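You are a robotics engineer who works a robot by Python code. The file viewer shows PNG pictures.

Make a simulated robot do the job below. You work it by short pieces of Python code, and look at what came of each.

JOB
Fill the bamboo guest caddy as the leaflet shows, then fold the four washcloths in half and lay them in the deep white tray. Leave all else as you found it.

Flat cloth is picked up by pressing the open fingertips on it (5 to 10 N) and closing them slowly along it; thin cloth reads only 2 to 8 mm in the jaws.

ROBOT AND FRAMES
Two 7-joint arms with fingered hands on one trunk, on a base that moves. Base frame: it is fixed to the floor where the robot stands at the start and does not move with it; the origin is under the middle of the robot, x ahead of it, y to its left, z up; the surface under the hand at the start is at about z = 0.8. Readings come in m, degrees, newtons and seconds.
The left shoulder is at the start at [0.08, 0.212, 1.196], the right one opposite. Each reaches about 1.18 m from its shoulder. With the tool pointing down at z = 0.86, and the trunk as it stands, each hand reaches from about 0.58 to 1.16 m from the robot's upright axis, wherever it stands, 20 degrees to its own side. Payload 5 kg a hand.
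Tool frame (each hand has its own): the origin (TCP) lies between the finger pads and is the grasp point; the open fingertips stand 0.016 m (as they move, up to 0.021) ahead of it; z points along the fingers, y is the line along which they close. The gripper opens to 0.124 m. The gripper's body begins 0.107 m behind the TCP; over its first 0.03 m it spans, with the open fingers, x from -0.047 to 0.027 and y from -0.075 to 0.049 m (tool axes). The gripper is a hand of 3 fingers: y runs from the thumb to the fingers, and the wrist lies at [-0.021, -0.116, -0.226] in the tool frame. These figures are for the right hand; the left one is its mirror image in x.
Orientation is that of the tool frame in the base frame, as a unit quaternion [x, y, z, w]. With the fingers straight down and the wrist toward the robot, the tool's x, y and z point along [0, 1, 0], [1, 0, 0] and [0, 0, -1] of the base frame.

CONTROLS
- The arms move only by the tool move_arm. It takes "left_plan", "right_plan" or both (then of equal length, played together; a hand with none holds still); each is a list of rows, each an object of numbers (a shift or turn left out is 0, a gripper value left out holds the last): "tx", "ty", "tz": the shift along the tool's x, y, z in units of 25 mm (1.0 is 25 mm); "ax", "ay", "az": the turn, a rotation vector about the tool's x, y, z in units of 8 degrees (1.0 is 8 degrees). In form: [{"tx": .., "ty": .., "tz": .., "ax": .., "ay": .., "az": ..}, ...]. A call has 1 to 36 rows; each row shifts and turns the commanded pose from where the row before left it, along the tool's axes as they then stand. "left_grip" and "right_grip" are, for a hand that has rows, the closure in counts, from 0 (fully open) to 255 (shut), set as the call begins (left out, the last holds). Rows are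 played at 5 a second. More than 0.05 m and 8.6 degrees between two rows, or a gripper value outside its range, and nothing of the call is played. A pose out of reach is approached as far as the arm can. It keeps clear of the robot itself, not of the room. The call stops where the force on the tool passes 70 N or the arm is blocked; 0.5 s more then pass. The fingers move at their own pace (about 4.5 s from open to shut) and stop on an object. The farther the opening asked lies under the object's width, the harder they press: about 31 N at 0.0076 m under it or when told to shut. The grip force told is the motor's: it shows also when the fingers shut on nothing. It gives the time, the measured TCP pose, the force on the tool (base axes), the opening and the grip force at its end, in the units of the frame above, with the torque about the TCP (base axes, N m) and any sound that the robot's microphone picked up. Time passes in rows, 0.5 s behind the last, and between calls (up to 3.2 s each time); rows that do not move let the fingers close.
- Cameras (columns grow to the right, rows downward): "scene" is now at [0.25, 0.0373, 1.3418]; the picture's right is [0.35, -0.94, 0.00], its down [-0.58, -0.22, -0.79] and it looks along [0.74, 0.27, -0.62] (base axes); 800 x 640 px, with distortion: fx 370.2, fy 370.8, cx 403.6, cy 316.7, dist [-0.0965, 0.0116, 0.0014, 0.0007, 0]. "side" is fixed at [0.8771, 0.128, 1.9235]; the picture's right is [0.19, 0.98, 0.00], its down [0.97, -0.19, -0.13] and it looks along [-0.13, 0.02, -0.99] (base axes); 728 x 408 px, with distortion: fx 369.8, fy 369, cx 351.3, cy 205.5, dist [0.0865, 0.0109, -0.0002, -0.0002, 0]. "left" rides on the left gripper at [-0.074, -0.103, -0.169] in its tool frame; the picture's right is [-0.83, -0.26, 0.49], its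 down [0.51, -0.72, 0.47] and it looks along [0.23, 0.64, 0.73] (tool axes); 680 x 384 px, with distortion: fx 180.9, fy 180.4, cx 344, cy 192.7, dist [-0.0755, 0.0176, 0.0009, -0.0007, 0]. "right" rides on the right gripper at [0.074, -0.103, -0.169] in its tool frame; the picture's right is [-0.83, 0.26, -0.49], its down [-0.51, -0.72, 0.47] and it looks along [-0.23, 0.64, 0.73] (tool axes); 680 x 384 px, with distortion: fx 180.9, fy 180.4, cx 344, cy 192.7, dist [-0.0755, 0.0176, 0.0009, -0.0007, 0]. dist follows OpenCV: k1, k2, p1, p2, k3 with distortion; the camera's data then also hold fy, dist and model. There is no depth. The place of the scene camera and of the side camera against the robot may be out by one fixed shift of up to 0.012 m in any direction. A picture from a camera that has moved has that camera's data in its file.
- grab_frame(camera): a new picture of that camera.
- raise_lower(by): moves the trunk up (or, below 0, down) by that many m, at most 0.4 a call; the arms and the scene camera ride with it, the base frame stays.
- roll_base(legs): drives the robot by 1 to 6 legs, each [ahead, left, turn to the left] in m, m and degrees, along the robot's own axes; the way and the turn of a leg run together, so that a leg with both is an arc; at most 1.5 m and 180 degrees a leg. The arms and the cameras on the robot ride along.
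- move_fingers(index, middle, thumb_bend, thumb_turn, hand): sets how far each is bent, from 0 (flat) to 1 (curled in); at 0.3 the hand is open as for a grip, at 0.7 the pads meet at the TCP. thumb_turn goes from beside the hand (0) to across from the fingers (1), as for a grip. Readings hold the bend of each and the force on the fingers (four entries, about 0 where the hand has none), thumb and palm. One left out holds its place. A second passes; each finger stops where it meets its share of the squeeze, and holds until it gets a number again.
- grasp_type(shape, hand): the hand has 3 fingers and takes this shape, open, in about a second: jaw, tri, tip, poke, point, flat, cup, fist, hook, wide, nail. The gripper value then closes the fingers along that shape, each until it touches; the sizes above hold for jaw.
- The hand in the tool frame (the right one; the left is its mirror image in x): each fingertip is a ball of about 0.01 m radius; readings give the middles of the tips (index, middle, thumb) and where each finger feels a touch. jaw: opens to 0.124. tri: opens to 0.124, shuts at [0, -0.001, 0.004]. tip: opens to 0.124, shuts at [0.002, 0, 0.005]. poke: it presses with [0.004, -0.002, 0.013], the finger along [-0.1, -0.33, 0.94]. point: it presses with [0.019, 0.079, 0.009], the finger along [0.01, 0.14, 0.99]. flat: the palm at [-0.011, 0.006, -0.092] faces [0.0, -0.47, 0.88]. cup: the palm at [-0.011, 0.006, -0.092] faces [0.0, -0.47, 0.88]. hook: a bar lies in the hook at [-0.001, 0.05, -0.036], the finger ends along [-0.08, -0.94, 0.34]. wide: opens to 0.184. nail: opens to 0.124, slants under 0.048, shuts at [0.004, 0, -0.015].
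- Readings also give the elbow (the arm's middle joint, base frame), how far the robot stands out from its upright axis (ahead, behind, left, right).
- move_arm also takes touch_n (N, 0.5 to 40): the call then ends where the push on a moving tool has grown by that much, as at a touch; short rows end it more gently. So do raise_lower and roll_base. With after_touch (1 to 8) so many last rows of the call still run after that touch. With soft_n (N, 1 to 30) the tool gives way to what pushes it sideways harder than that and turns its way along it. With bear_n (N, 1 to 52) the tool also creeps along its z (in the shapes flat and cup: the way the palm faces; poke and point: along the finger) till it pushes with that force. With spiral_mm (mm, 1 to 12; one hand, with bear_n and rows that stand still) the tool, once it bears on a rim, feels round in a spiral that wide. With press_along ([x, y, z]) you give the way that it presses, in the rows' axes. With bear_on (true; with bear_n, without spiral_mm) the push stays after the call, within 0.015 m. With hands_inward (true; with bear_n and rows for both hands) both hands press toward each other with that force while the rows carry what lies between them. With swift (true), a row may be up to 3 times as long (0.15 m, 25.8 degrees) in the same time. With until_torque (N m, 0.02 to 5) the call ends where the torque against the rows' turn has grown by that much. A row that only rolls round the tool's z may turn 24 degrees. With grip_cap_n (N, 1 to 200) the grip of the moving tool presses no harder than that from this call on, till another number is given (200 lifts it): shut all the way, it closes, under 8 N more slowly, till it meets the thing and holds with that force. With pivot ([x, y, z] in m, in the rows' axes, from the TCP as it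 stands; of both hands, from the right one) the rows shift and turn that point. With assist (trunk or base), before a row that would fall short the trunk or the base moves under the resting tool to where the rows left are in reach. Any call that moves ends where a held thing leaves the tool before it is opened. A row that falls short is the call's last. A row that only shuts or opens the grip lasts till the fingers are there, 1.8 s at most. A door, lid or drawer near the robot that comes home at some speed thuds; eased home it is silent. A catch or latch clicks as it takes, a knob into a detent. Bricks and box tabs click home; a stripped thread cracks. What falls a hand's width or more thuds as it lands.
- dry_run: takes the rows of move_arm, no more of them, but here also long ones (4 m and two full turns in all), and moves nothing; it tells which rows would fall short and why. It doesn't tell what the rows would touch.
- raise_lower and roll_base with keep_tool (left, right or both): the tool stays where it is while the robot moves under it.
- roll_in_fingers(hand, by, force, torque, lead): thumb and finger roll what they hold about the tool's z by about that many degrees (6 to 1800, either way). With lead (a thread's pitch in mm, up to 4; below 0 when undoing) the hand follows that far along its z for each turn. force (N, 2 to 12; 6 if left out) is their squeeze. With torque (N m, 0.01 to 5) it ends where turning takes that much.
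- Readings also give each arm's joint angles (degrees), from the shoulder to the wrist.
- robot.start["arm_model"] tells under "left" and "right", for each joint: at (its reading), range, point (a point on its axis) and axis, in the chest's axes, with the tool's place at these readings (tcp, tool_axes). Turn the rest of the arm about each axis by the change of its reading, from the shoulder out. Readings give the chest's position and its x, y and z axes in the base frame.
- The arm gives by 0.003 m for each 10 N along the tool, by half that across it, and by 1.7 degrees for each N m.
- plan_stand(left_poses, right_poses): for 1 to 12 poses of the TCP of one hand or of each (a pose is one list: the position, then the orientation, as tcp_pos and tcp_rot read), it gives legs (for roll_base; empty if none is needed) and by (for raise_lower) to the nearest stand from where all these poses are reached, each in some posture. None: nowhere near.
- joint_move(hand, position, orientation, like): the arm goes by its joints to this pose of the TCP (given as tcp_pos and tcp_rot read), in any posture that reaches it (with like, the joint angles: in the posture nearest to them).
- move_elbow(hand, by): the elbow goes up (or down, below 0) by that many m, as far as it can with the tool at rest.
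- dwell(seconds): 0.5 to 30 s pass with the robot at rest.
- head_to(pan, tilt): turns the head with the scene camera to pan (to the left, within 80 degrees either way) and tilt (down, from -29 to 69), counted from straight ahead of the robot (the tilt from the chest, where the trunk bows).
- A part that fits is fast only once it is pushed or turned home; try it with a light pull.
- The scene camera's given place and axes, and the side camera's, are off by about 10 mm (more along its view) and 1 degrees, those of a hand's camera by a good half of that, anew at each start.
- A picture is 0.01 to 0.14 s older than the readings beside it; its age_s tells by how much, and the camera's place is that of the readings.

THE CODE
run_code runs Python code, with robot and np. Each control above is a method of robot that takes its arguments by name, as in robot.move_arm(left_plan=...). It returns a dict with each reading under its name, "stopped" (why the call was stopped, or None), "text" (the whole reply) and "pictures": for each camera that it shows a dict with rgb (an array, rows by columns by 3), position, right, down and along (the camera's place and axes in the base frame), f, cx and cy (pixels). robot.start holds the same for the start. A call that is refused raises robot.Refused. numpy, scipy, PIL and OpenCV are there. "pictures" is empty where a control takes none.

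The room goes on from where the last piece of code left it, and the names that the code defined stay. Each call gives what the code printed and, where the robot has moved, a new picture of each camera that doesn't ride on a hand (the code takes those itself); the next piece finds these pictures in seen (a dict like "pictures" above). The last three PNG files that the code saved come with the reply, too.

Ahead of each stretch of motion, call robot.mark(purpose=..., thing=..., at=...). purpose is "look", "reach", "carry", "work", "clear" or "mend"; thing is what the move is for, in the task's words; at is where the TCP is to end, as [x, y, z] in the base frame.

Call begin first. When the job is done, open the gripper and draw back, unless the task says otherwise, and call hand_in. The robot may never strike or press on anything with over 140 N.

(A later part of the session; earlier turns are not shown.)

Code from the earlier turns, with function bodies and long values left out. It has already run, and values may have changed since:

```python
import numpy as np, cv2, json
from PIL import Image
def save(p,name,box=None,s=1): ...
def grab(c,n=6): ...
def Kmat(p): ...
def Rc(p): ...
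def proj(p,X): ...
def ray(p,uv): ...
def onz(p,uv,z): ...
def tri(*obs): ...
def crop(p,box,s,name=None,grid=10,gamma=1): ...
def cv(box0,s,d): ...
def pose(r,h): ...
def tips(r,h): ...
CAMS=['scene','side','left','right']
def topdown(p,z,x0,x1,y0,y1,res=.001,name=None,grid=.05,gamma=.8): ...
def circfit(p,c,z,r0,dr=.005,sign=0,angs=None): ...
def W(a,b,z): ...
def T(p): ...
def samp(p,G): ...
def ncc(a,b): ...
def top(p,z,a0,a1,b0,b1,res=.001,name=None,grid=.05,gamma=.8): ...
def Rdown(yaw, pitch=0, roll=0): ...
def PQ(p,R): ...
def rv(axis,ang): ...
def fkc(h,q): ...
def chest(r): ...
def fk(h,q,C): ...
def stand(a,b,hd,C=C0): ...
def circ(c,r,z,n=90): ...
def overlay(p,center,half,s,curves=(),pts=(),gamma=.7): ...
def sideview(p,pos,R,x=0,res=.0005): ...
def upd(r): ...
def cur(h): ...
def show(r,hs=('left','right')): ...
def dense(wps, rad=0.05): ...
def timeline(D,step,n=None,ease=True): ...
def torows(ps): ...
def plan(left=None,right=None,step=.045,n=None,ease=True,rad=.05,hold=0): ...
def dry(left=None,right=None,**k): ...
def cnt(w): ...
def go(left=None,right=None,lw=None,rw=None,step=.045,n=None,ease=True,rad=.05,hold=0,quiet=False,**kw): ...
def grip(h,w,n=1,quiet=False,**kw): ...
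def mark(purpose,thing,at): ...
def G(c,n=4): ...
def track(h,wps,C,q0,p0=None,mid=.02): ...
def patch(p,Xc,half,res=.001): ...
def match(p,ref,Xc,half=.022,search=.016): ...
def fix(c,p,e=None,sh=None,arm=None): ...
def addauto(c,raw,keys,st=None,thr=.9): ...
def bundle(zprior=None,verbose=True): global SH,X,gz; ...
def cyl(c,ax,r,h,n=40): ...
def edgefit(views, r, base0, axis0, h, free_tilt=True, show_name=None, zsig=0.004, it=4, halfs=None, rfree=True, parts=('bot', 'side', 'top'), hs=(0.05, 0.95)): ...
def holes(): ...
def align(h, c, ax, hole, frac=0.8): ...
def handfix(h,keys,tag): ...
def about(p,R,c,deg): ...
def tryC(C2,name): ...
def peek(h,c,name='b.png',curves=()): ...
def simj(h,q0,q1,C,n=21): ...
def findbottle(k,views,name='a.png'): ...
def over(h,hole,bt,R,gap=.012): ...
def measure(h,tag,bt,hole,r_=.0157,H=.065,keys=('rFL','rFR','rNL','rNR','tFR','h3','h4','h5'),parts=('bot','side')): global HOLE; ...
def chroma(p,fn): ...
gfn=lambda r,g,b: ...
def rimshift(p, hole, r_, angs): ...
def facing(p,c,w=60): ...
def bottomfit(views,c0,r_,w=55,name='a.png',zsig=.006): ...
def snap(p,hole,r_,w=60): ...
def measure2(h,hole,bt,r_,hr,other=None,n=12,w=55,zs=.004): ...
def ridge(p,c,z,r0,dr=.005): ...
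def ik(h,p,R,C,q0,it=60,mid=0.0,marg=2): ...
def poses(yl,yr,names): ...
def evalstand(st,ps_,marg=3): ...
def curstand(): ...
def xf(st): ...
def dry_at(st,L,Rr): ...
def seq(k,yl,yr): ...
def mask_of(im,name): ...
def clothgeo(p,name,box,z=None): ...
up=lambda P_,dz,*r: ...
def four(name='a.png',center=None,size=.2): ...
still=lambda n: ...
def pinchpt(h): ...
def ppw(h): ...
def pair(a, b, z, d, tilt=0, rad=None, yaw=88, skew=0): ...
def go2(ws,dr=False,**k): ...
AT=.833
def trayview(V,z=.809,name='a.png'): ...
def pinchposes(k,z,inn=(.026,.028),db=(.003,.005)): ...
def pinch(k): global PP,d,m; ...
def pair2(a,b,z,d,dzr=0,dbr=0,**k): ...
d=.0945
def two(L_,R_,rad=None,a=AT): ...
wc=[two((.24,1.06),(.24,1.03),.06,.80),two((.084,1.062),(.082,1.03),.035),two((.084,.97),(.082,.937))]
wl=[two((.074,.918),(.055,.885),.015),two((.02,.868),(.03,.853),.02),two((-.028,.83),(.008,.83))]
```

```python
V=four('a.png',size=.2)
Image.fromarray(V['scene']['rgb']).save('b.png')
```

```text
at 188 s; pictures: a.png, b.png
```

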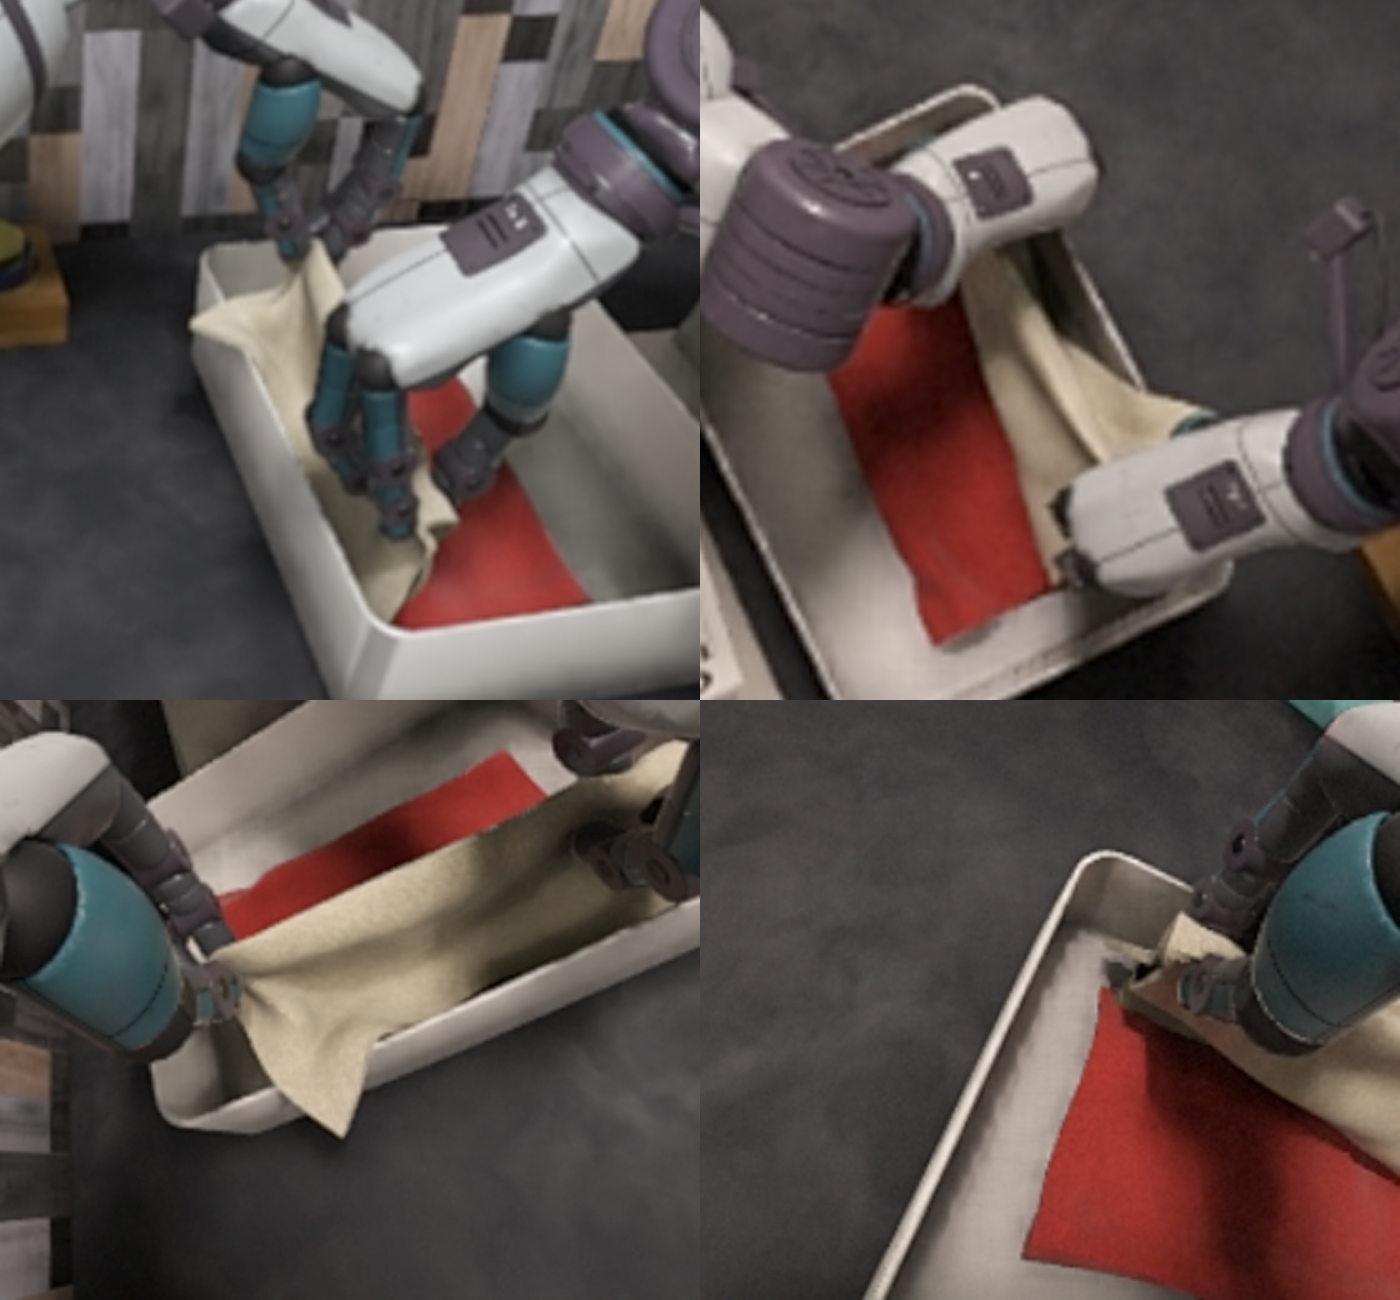

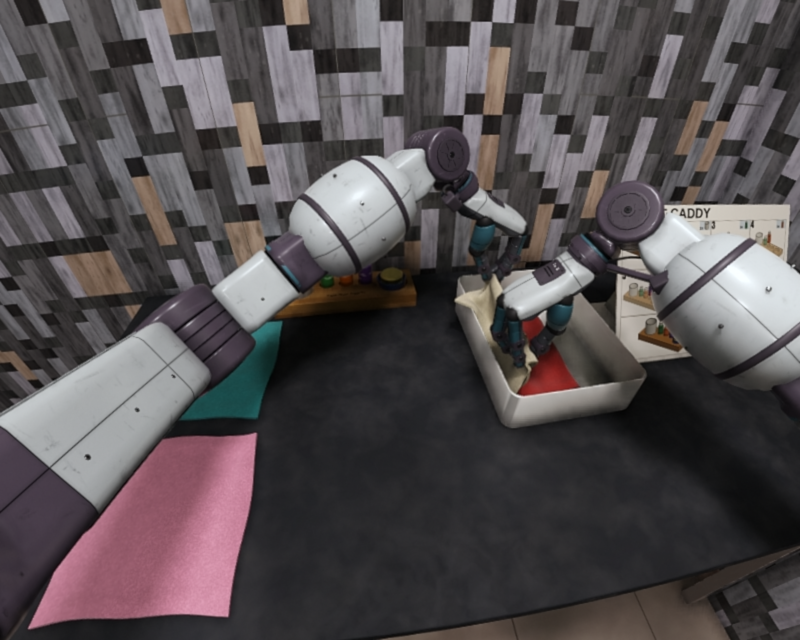

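```python
mark('carry','yellow washcloth',two((-.028,.83),(.008,.83))['left'][0])
r=go2([two((.03,.893),(.05,.872),.02), two((-.016,.868),(.026,.85))],step=.013)
V=four('a.png',size=.2)
```

```text
t 190.1 stopped: None
left T [ 0.9273 -0.0209  0.8689] yaw -88.1 z [ 0.002 -0.022 -1.   ] F [-1.1  0.2 -0.1] w 0.0017 g 25.4 ff [0.0, 0.1, 0.0, 0.1, 0.0, 0.0] q [ 92  14 -50  66  69 -71 -29] elb [0.7  0.46 1.  ]
right T [0.7395 0.0357 0.8596] yaw 88.3 z [ 0.    0.03 -1.  ] F [ 1.  -0.6  0.1] w 0.0 g 25.0 ff [0.1, 0.0, 0.0, 0.1, 0.1, 0.0] q [ 87  35 -55  91  98 -87 -64] elb [ 0.34 -0.22  0.99]
  > left joints allow a turn about the tool's z of: [50.0, -50.0]
  > right joints allow a turn about the tool's z of: [210.0, -80.0]
at 190 s; pictures: scene, side, a.png
```

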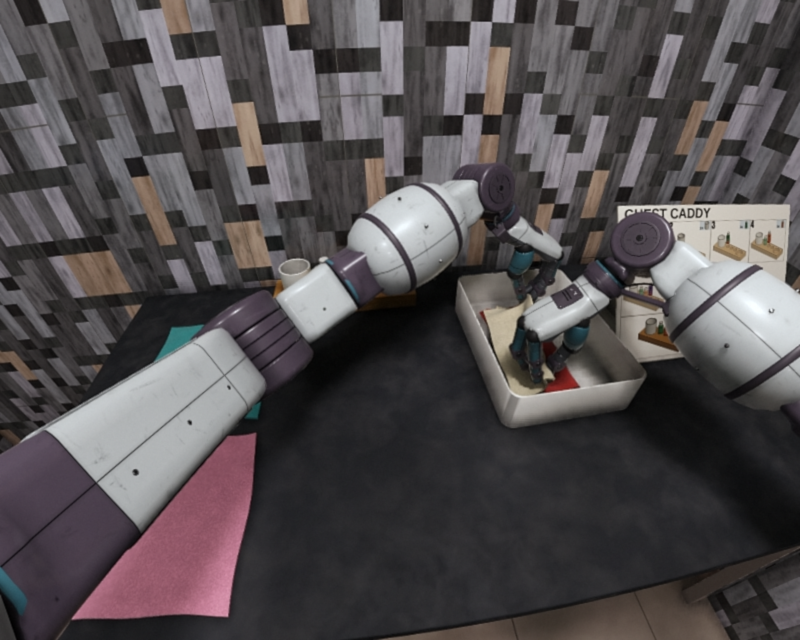

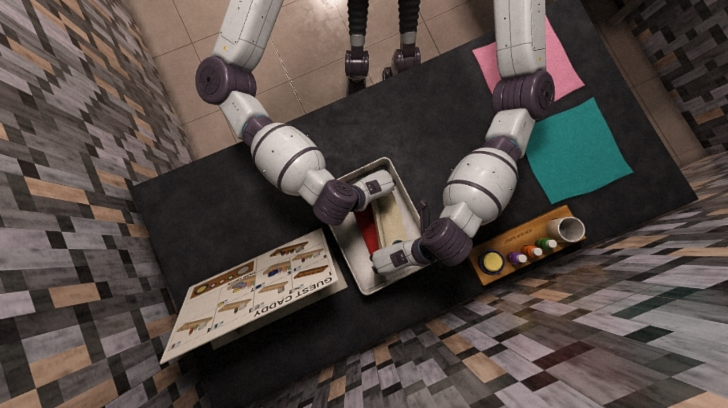

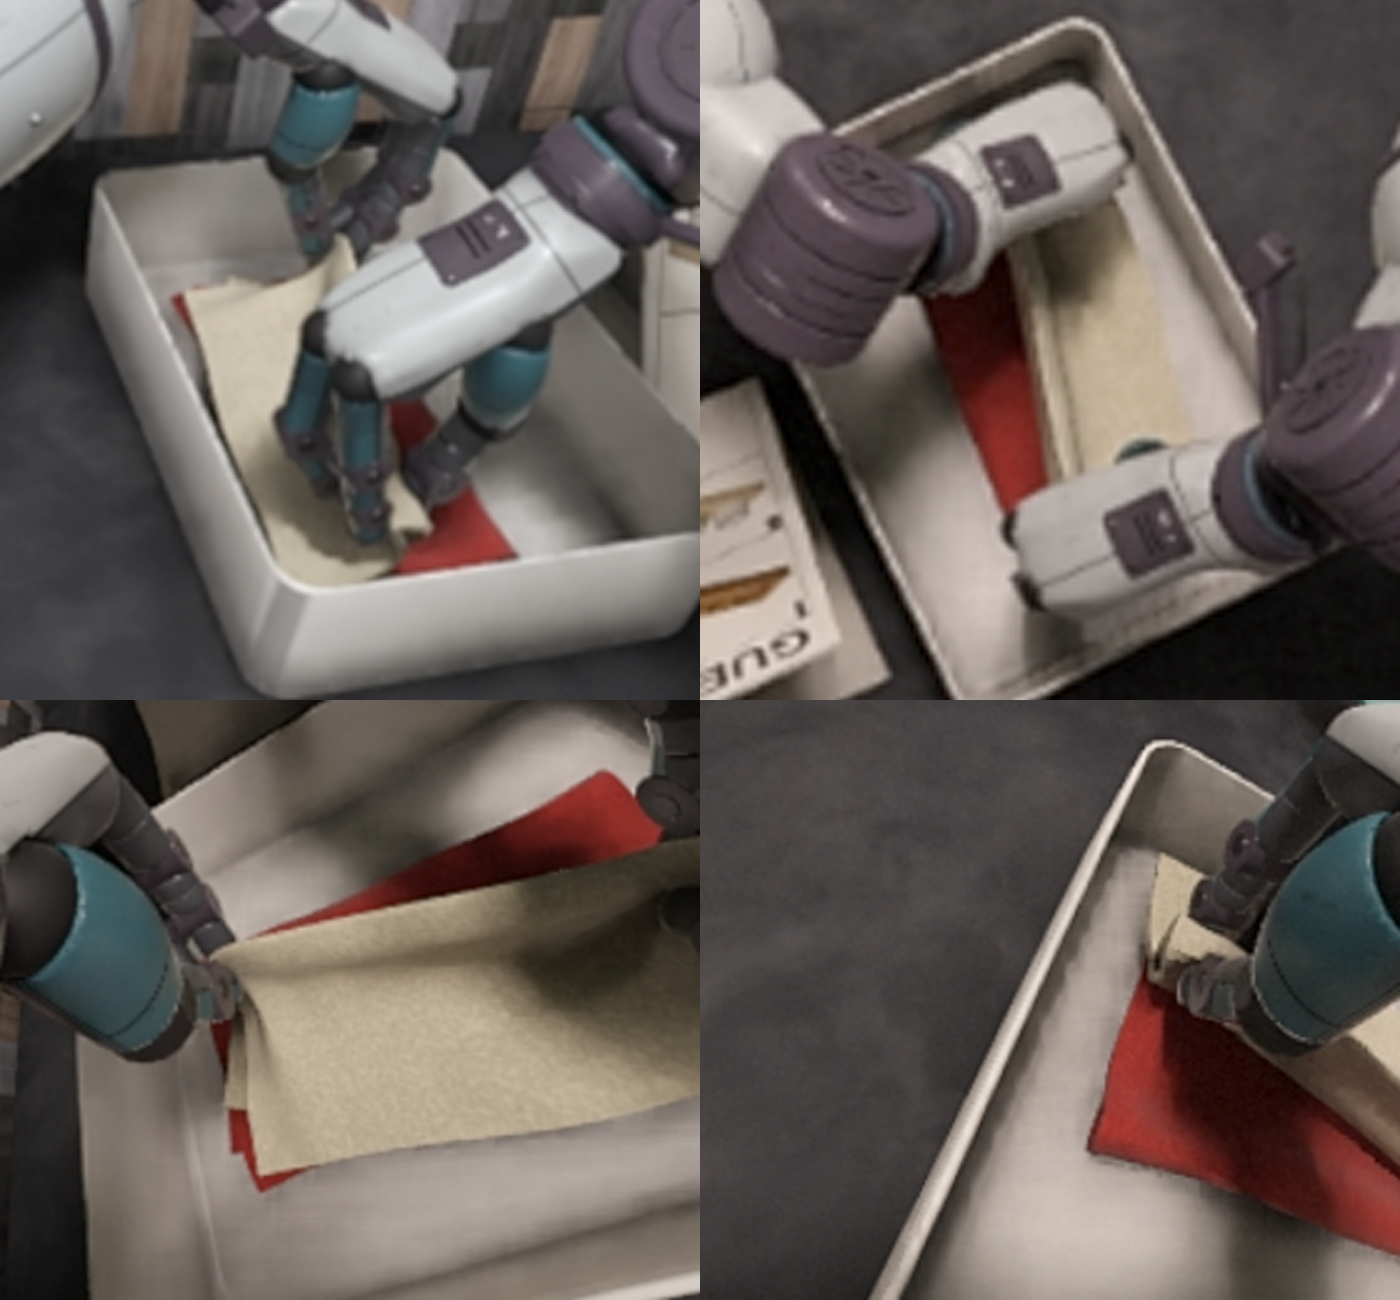

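```python
trayview(V,.812,'a.png')
Image.fromarray(np.hstack([crop(V['left'],(320,210,420,340),7,None,0,.75),crop(V['right'],(290,170,390,300),7,None,0,.75)])).save('b.png')
```

```text
at 190 s; pictures: a.png, b.png
```

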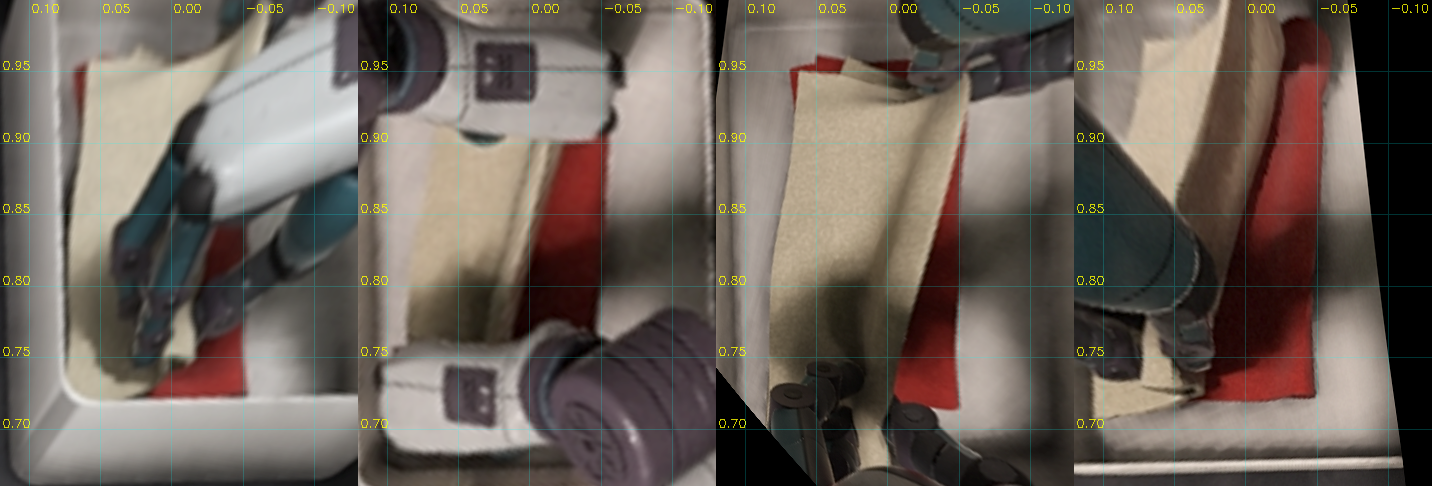

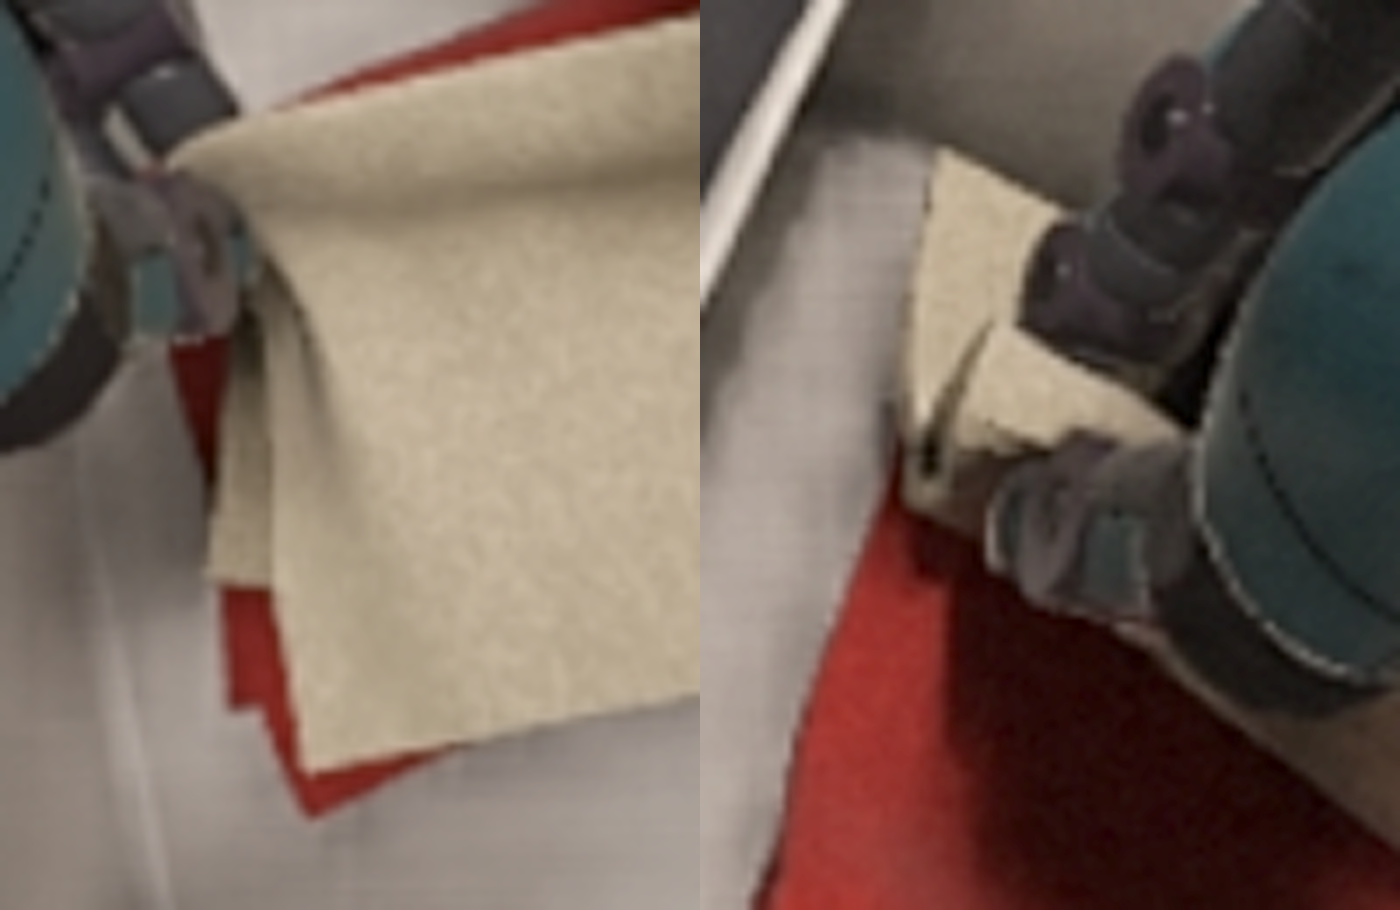

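```python
r=go2([two((-.046,.862),(-.002,.845))],step=.008)
V=four('a.png',size=.2); trayview(V,.812,'b.png')
```

```text
t 191.6 stopped: None
left T [ 0.9282 -0.0501  0.8634] yaw -88.0 z [ 0.007 -0.031 -1.   ] F [-1.3  0.5 -0.2] w 0.0017 g 25.4 ff [0.0, 0.0, 0.0, 0.0, 0.0, 0.0] q [ 93  11 -50  62  68 -69 -30] elb [0.7  0.43 1.  ]
right T [0.7405 0.0079 0.8535] yaw 87.9 z [-0.001  0.02  -1.   ] F [ 1.4 -0.2  0. ] w 0.0 g 25.2 ff [0.1, 0.1, 0.1, 0.1, 0.0, 0.1] q [ 87  36 -54  89  98 -88 -66] elb [ 0.34 -0.22  1.  ]
  > left joints allow a turn about the tool's z of: [40.0, -50.0]
  > right joints allow a turn about the tool's z of: [210.0, -80.0]
at 192 s; pictures: scene, side, a.png, b.png
```

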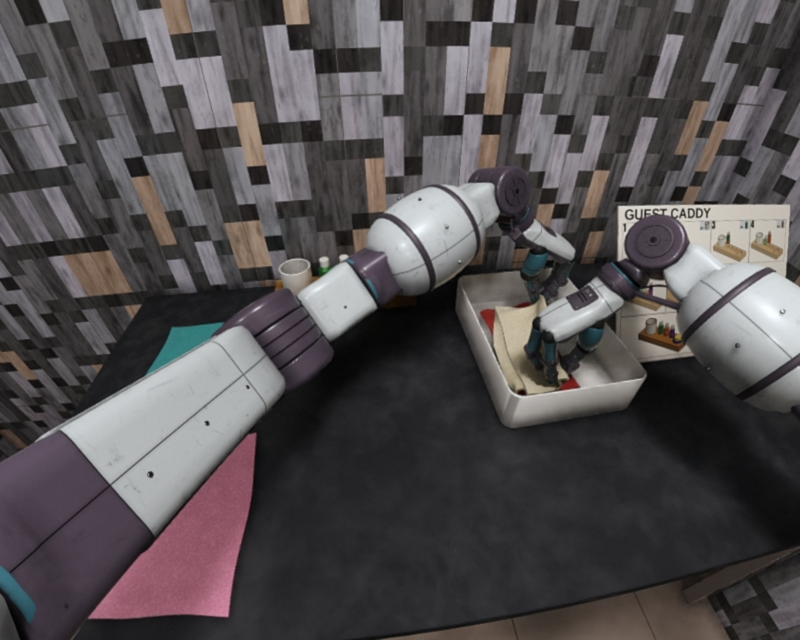

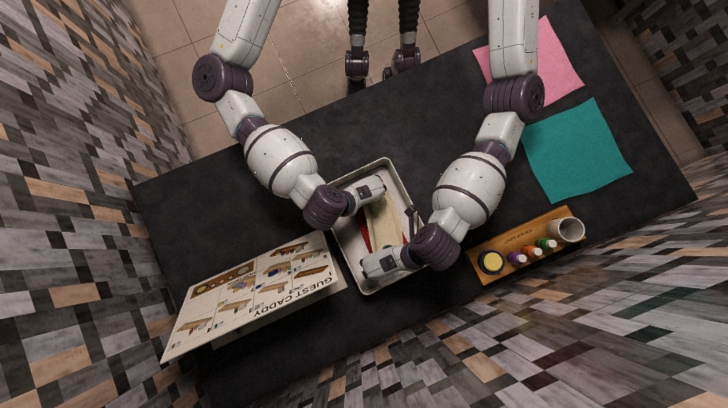

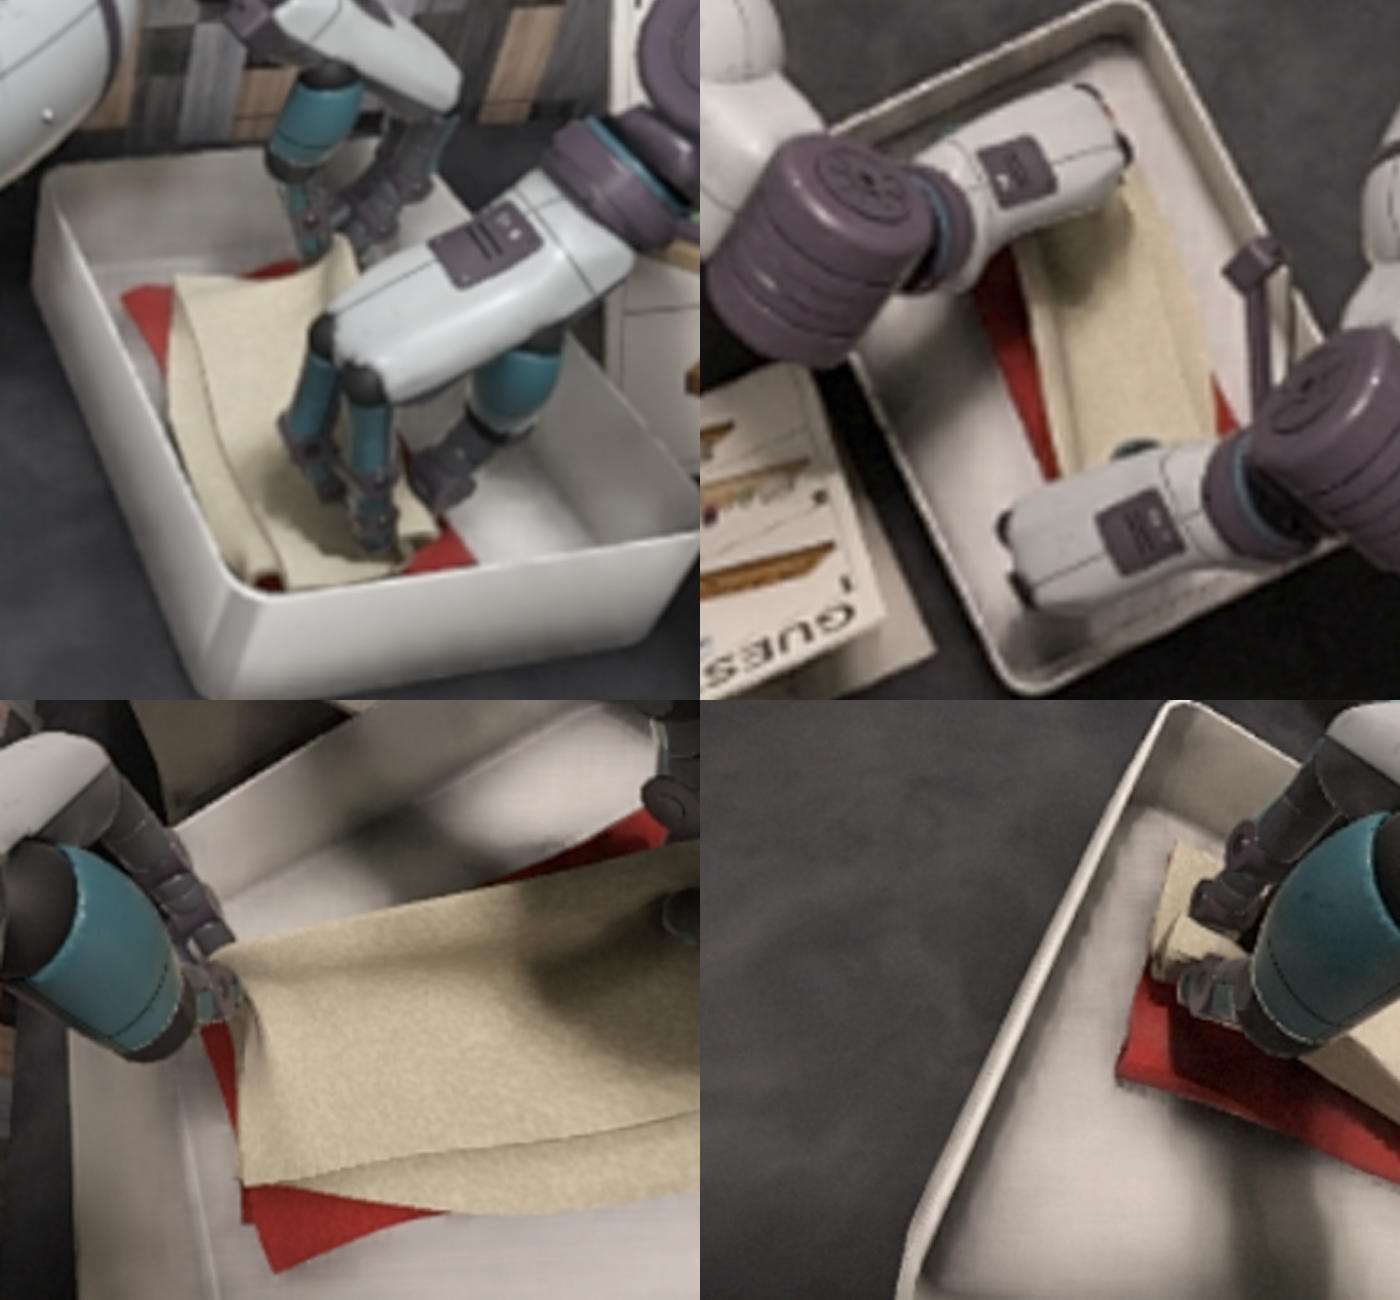

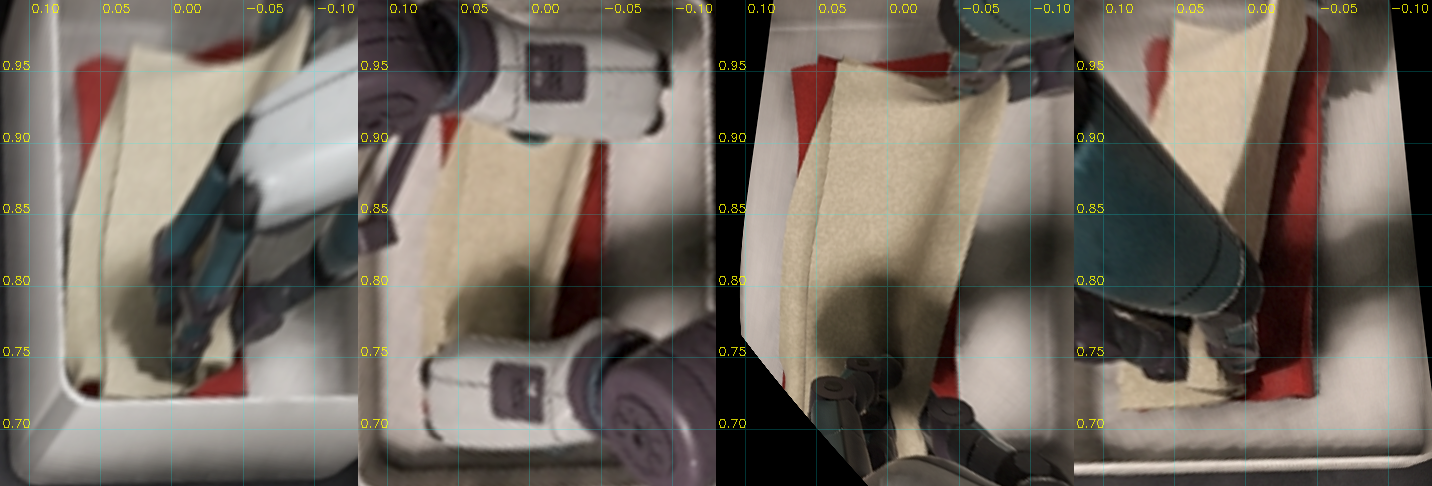

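```python
V={c:G(c,10) for c in CAMS}
Image.fromarray(np.hstack([crop(V['scene'],(485,330,585,410),8,None,0,.7),crop(V['right'],(300,165,370,245),8,None,0,.7)])).save('a.png')
Image.fromarray(crop(V['left'],(330,130,680,384),4,None,0,.7)).save('b.png')
```

```text
at 192 s; pictures: a.png, b.png
```

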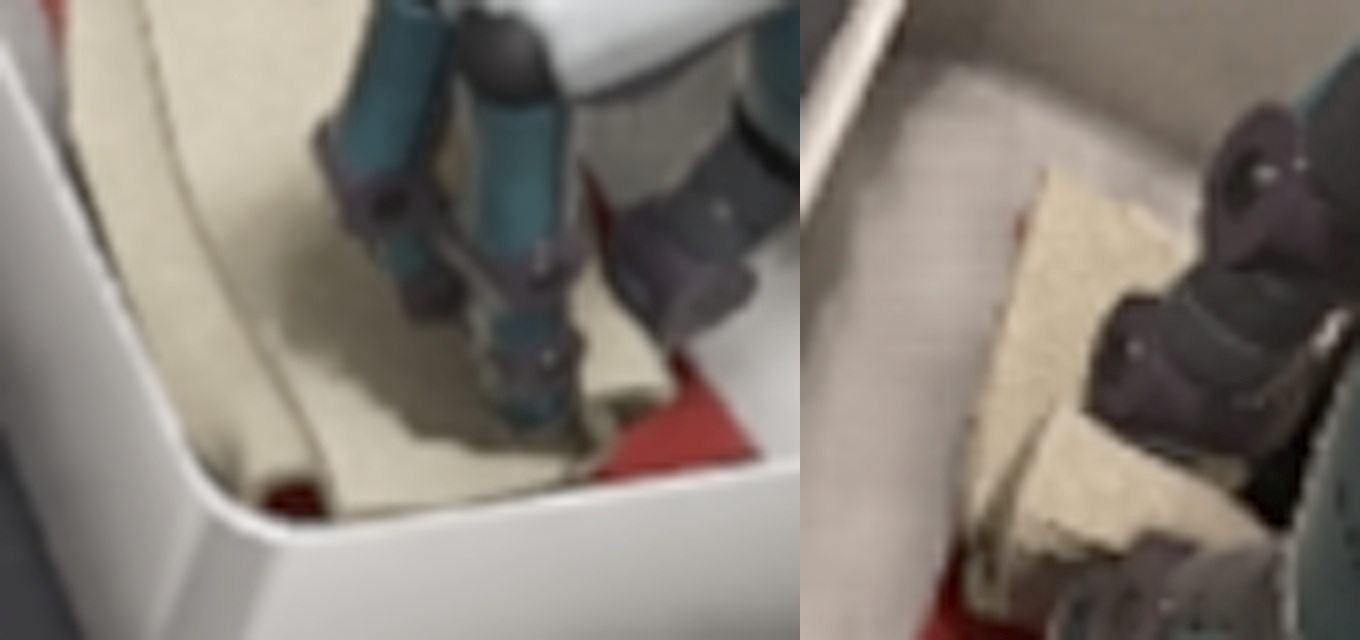

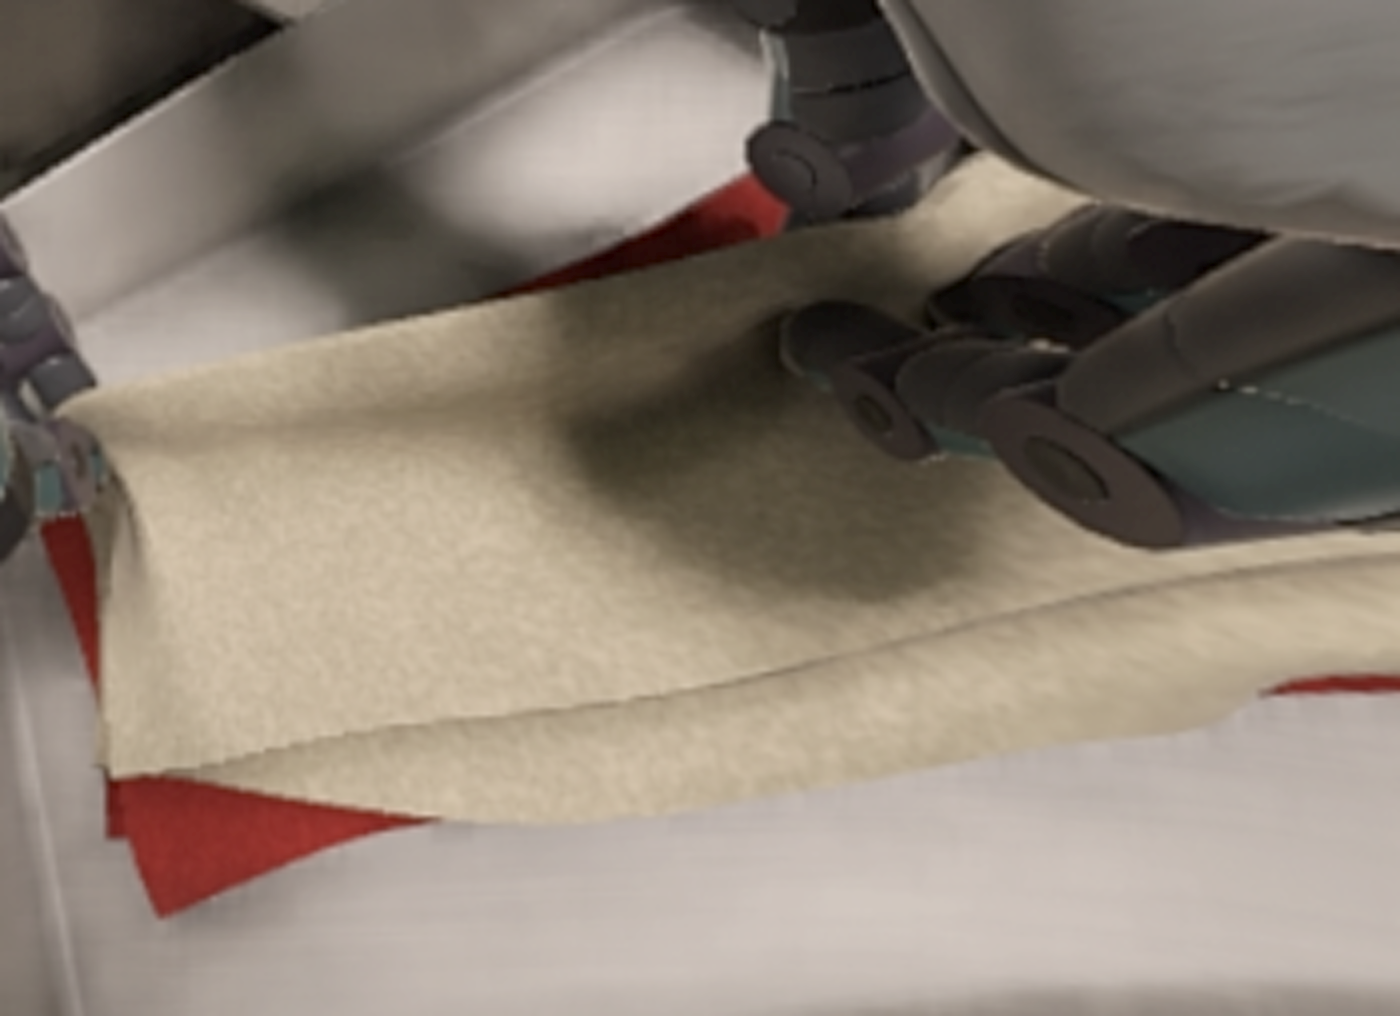

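```python
r=go2([two((-.05,.85),(.013,.827))],step=.006)
V=four('a.png',size=.2); trayview(V,.812,'b.png')
```

```text
t 193.3 stopped: None
left T [ 0.9264 -0.0546  0.8511] yaw -88.1 z [-0.002 -0.02  -1.   ] F [-4.3  1.6 -0.2] w 0.0017 g 24.9 ff [0.0, 0.0, 0.0, 0.1, 0.0, 0.0] q [ 94  10 -52  60  69 -69 -30] elb [0.7  0.43 1.  ]
right T [0.7402 0.0218 0.8382] yaw 87.9 z [ 0.002  0.026 -1.   ] F [ 4.7 -3.9  3.2] w 0.0 g 24.8 ff [0.0, 0.1, 0.1, 0.0, 0.1, 0.0] q [ 86  35 -54  89  97 -86 -66] elb [ 0.34 -0.22  0.99]
  > left joints allow a turn about the tool's z of: [40.0, -50.0]
  > right joints allow a turn about the tool's z of: [170.0, -70.0]
at 193 s; pictures: scene, side, a.png, b.png
```

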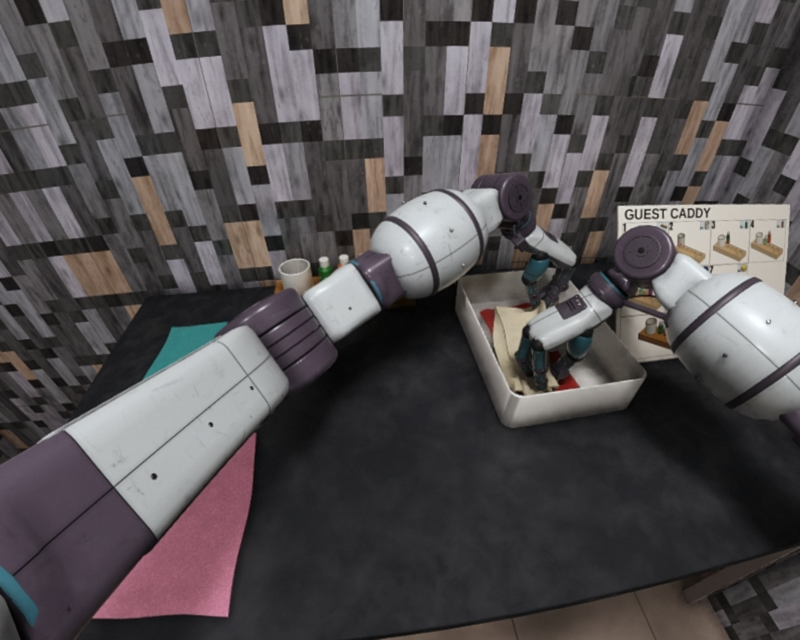

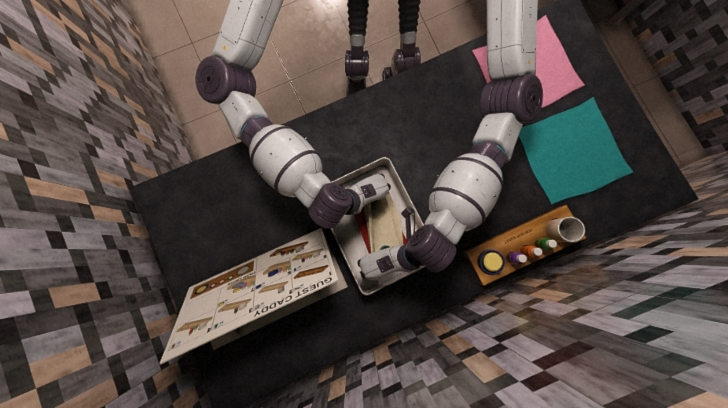

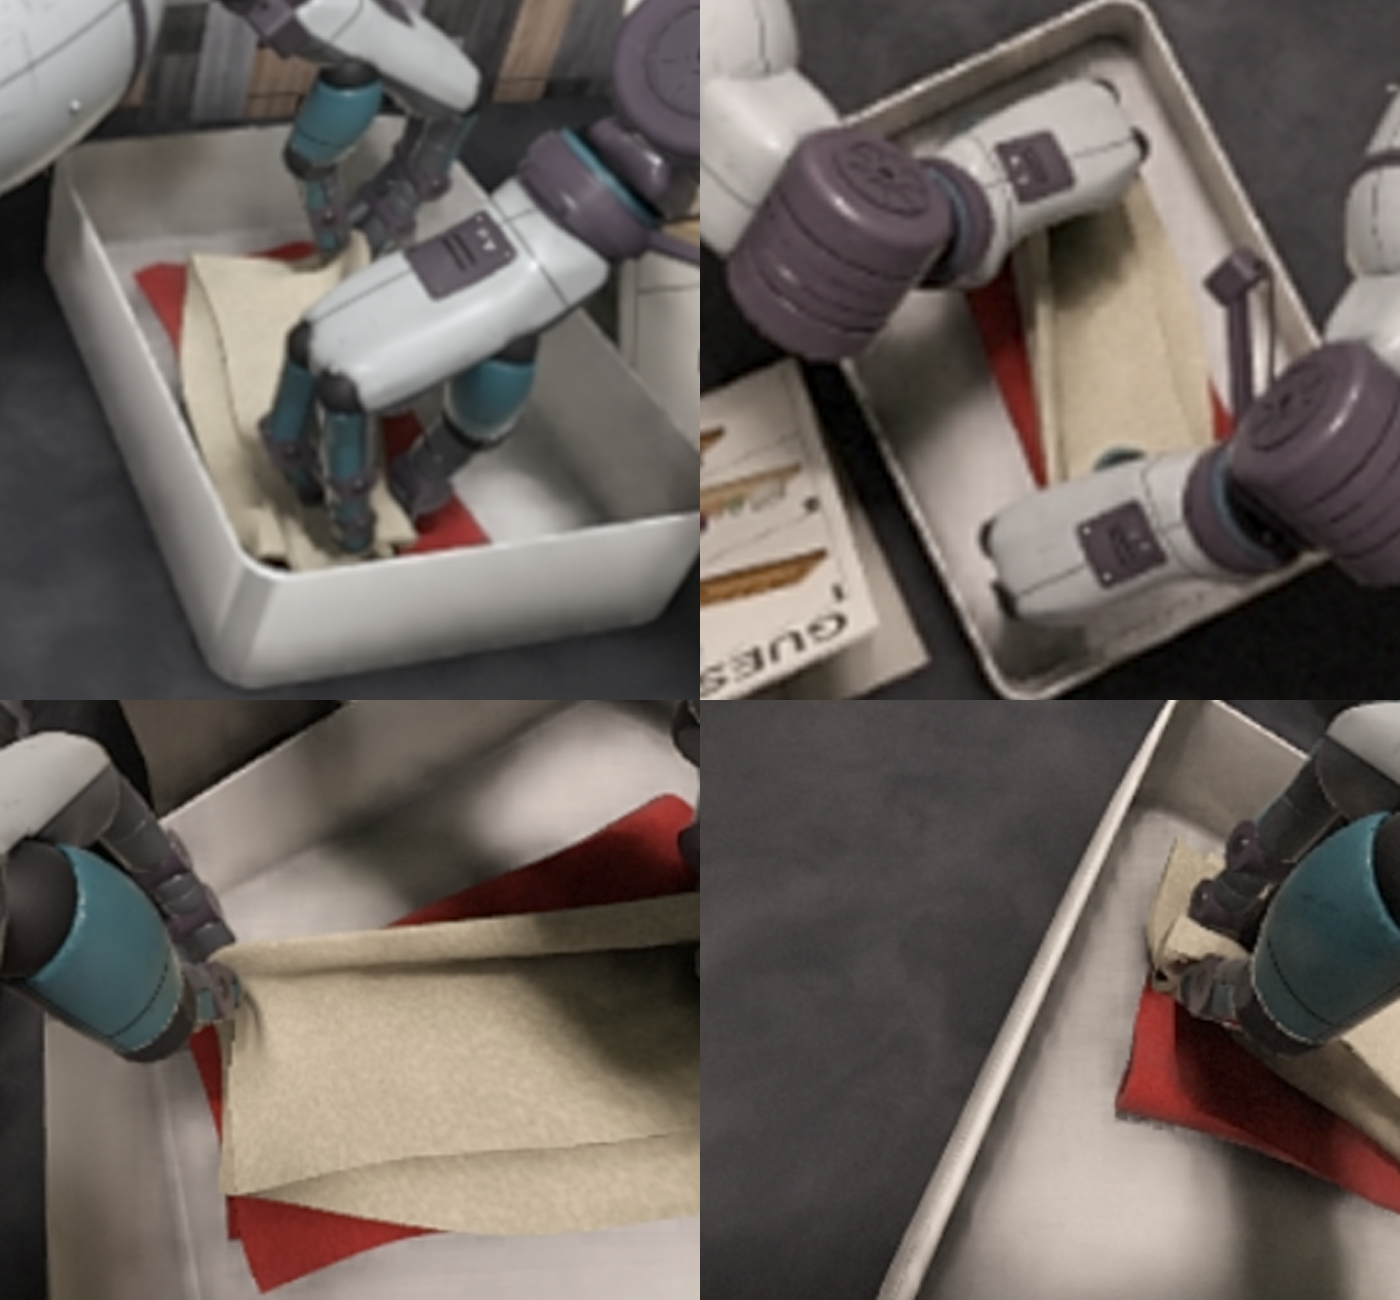

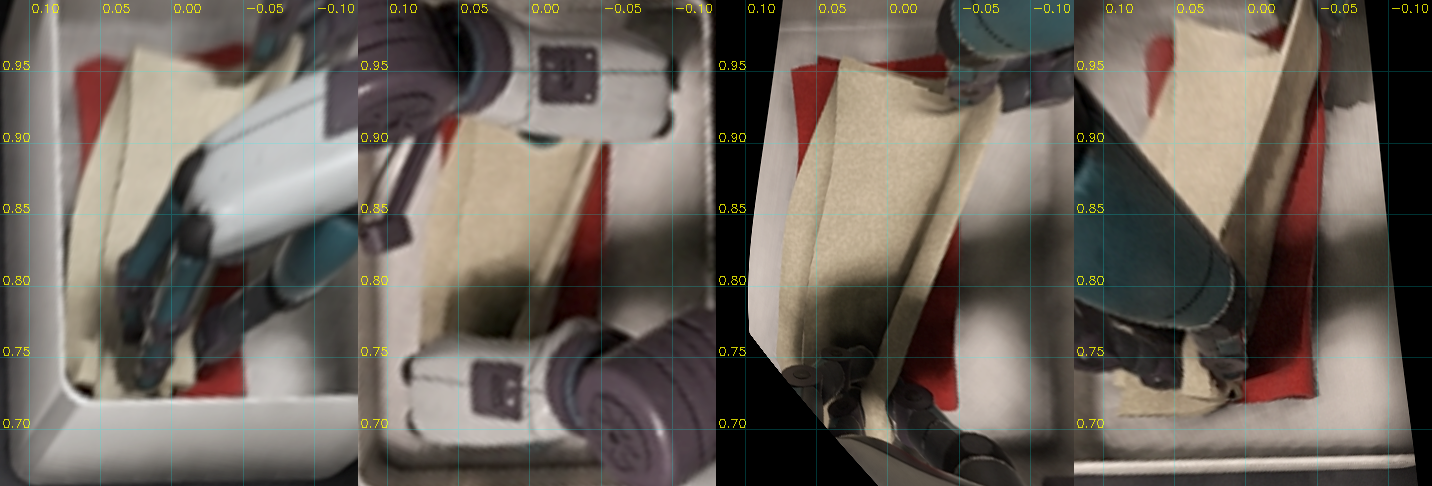

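```python
mark('clear','yellow washcloth',cur('left')[0]+[0,0,.1])
L=cur('left');Rr=cur('right')
r=go(left=[up(L,.004)],right=[up(Rr,.005)],lw=.03,rw=.03,n=2,hold=3)
V=four('a.png',size=.2); trayview(V,.812,'b.png')
```

```text
t 194.8 stopped: None
left T [ 0.9274 -0.0541  0.8547] yaw -88.1 z [-0.    -0.022 -1.   ] F [-0.1 -0.1 -0.3] w 0.0302 g 0.1 ff [0.1, 0.0, 0.1, 0.0, 0.1, 0.1] q [ 94  10 -52  61  69 -69 -30] elb [0.7  0.43 1.  ]
right T [0.739  0.0229 0.8415] yaw 87.9 z [ 0.002  0.028 -1.   ] F [ 0.3 -0.2  0.4] w 0.0302 g 11.7 ff [0.0, 0.0, 0.0, 0.0, 0.0, 0.1] q [ 86  36 -54  90  97 -87 -65] elb [ 0.33 -0.22  0.99]
  > left joints allow a turn about the tool's z of: [40.0, -50.0]
  > right joints allow a turn about the tool's z of: [170.0, -70.0]
at 196 s; pictures: scene, side, a.png, b.png
```

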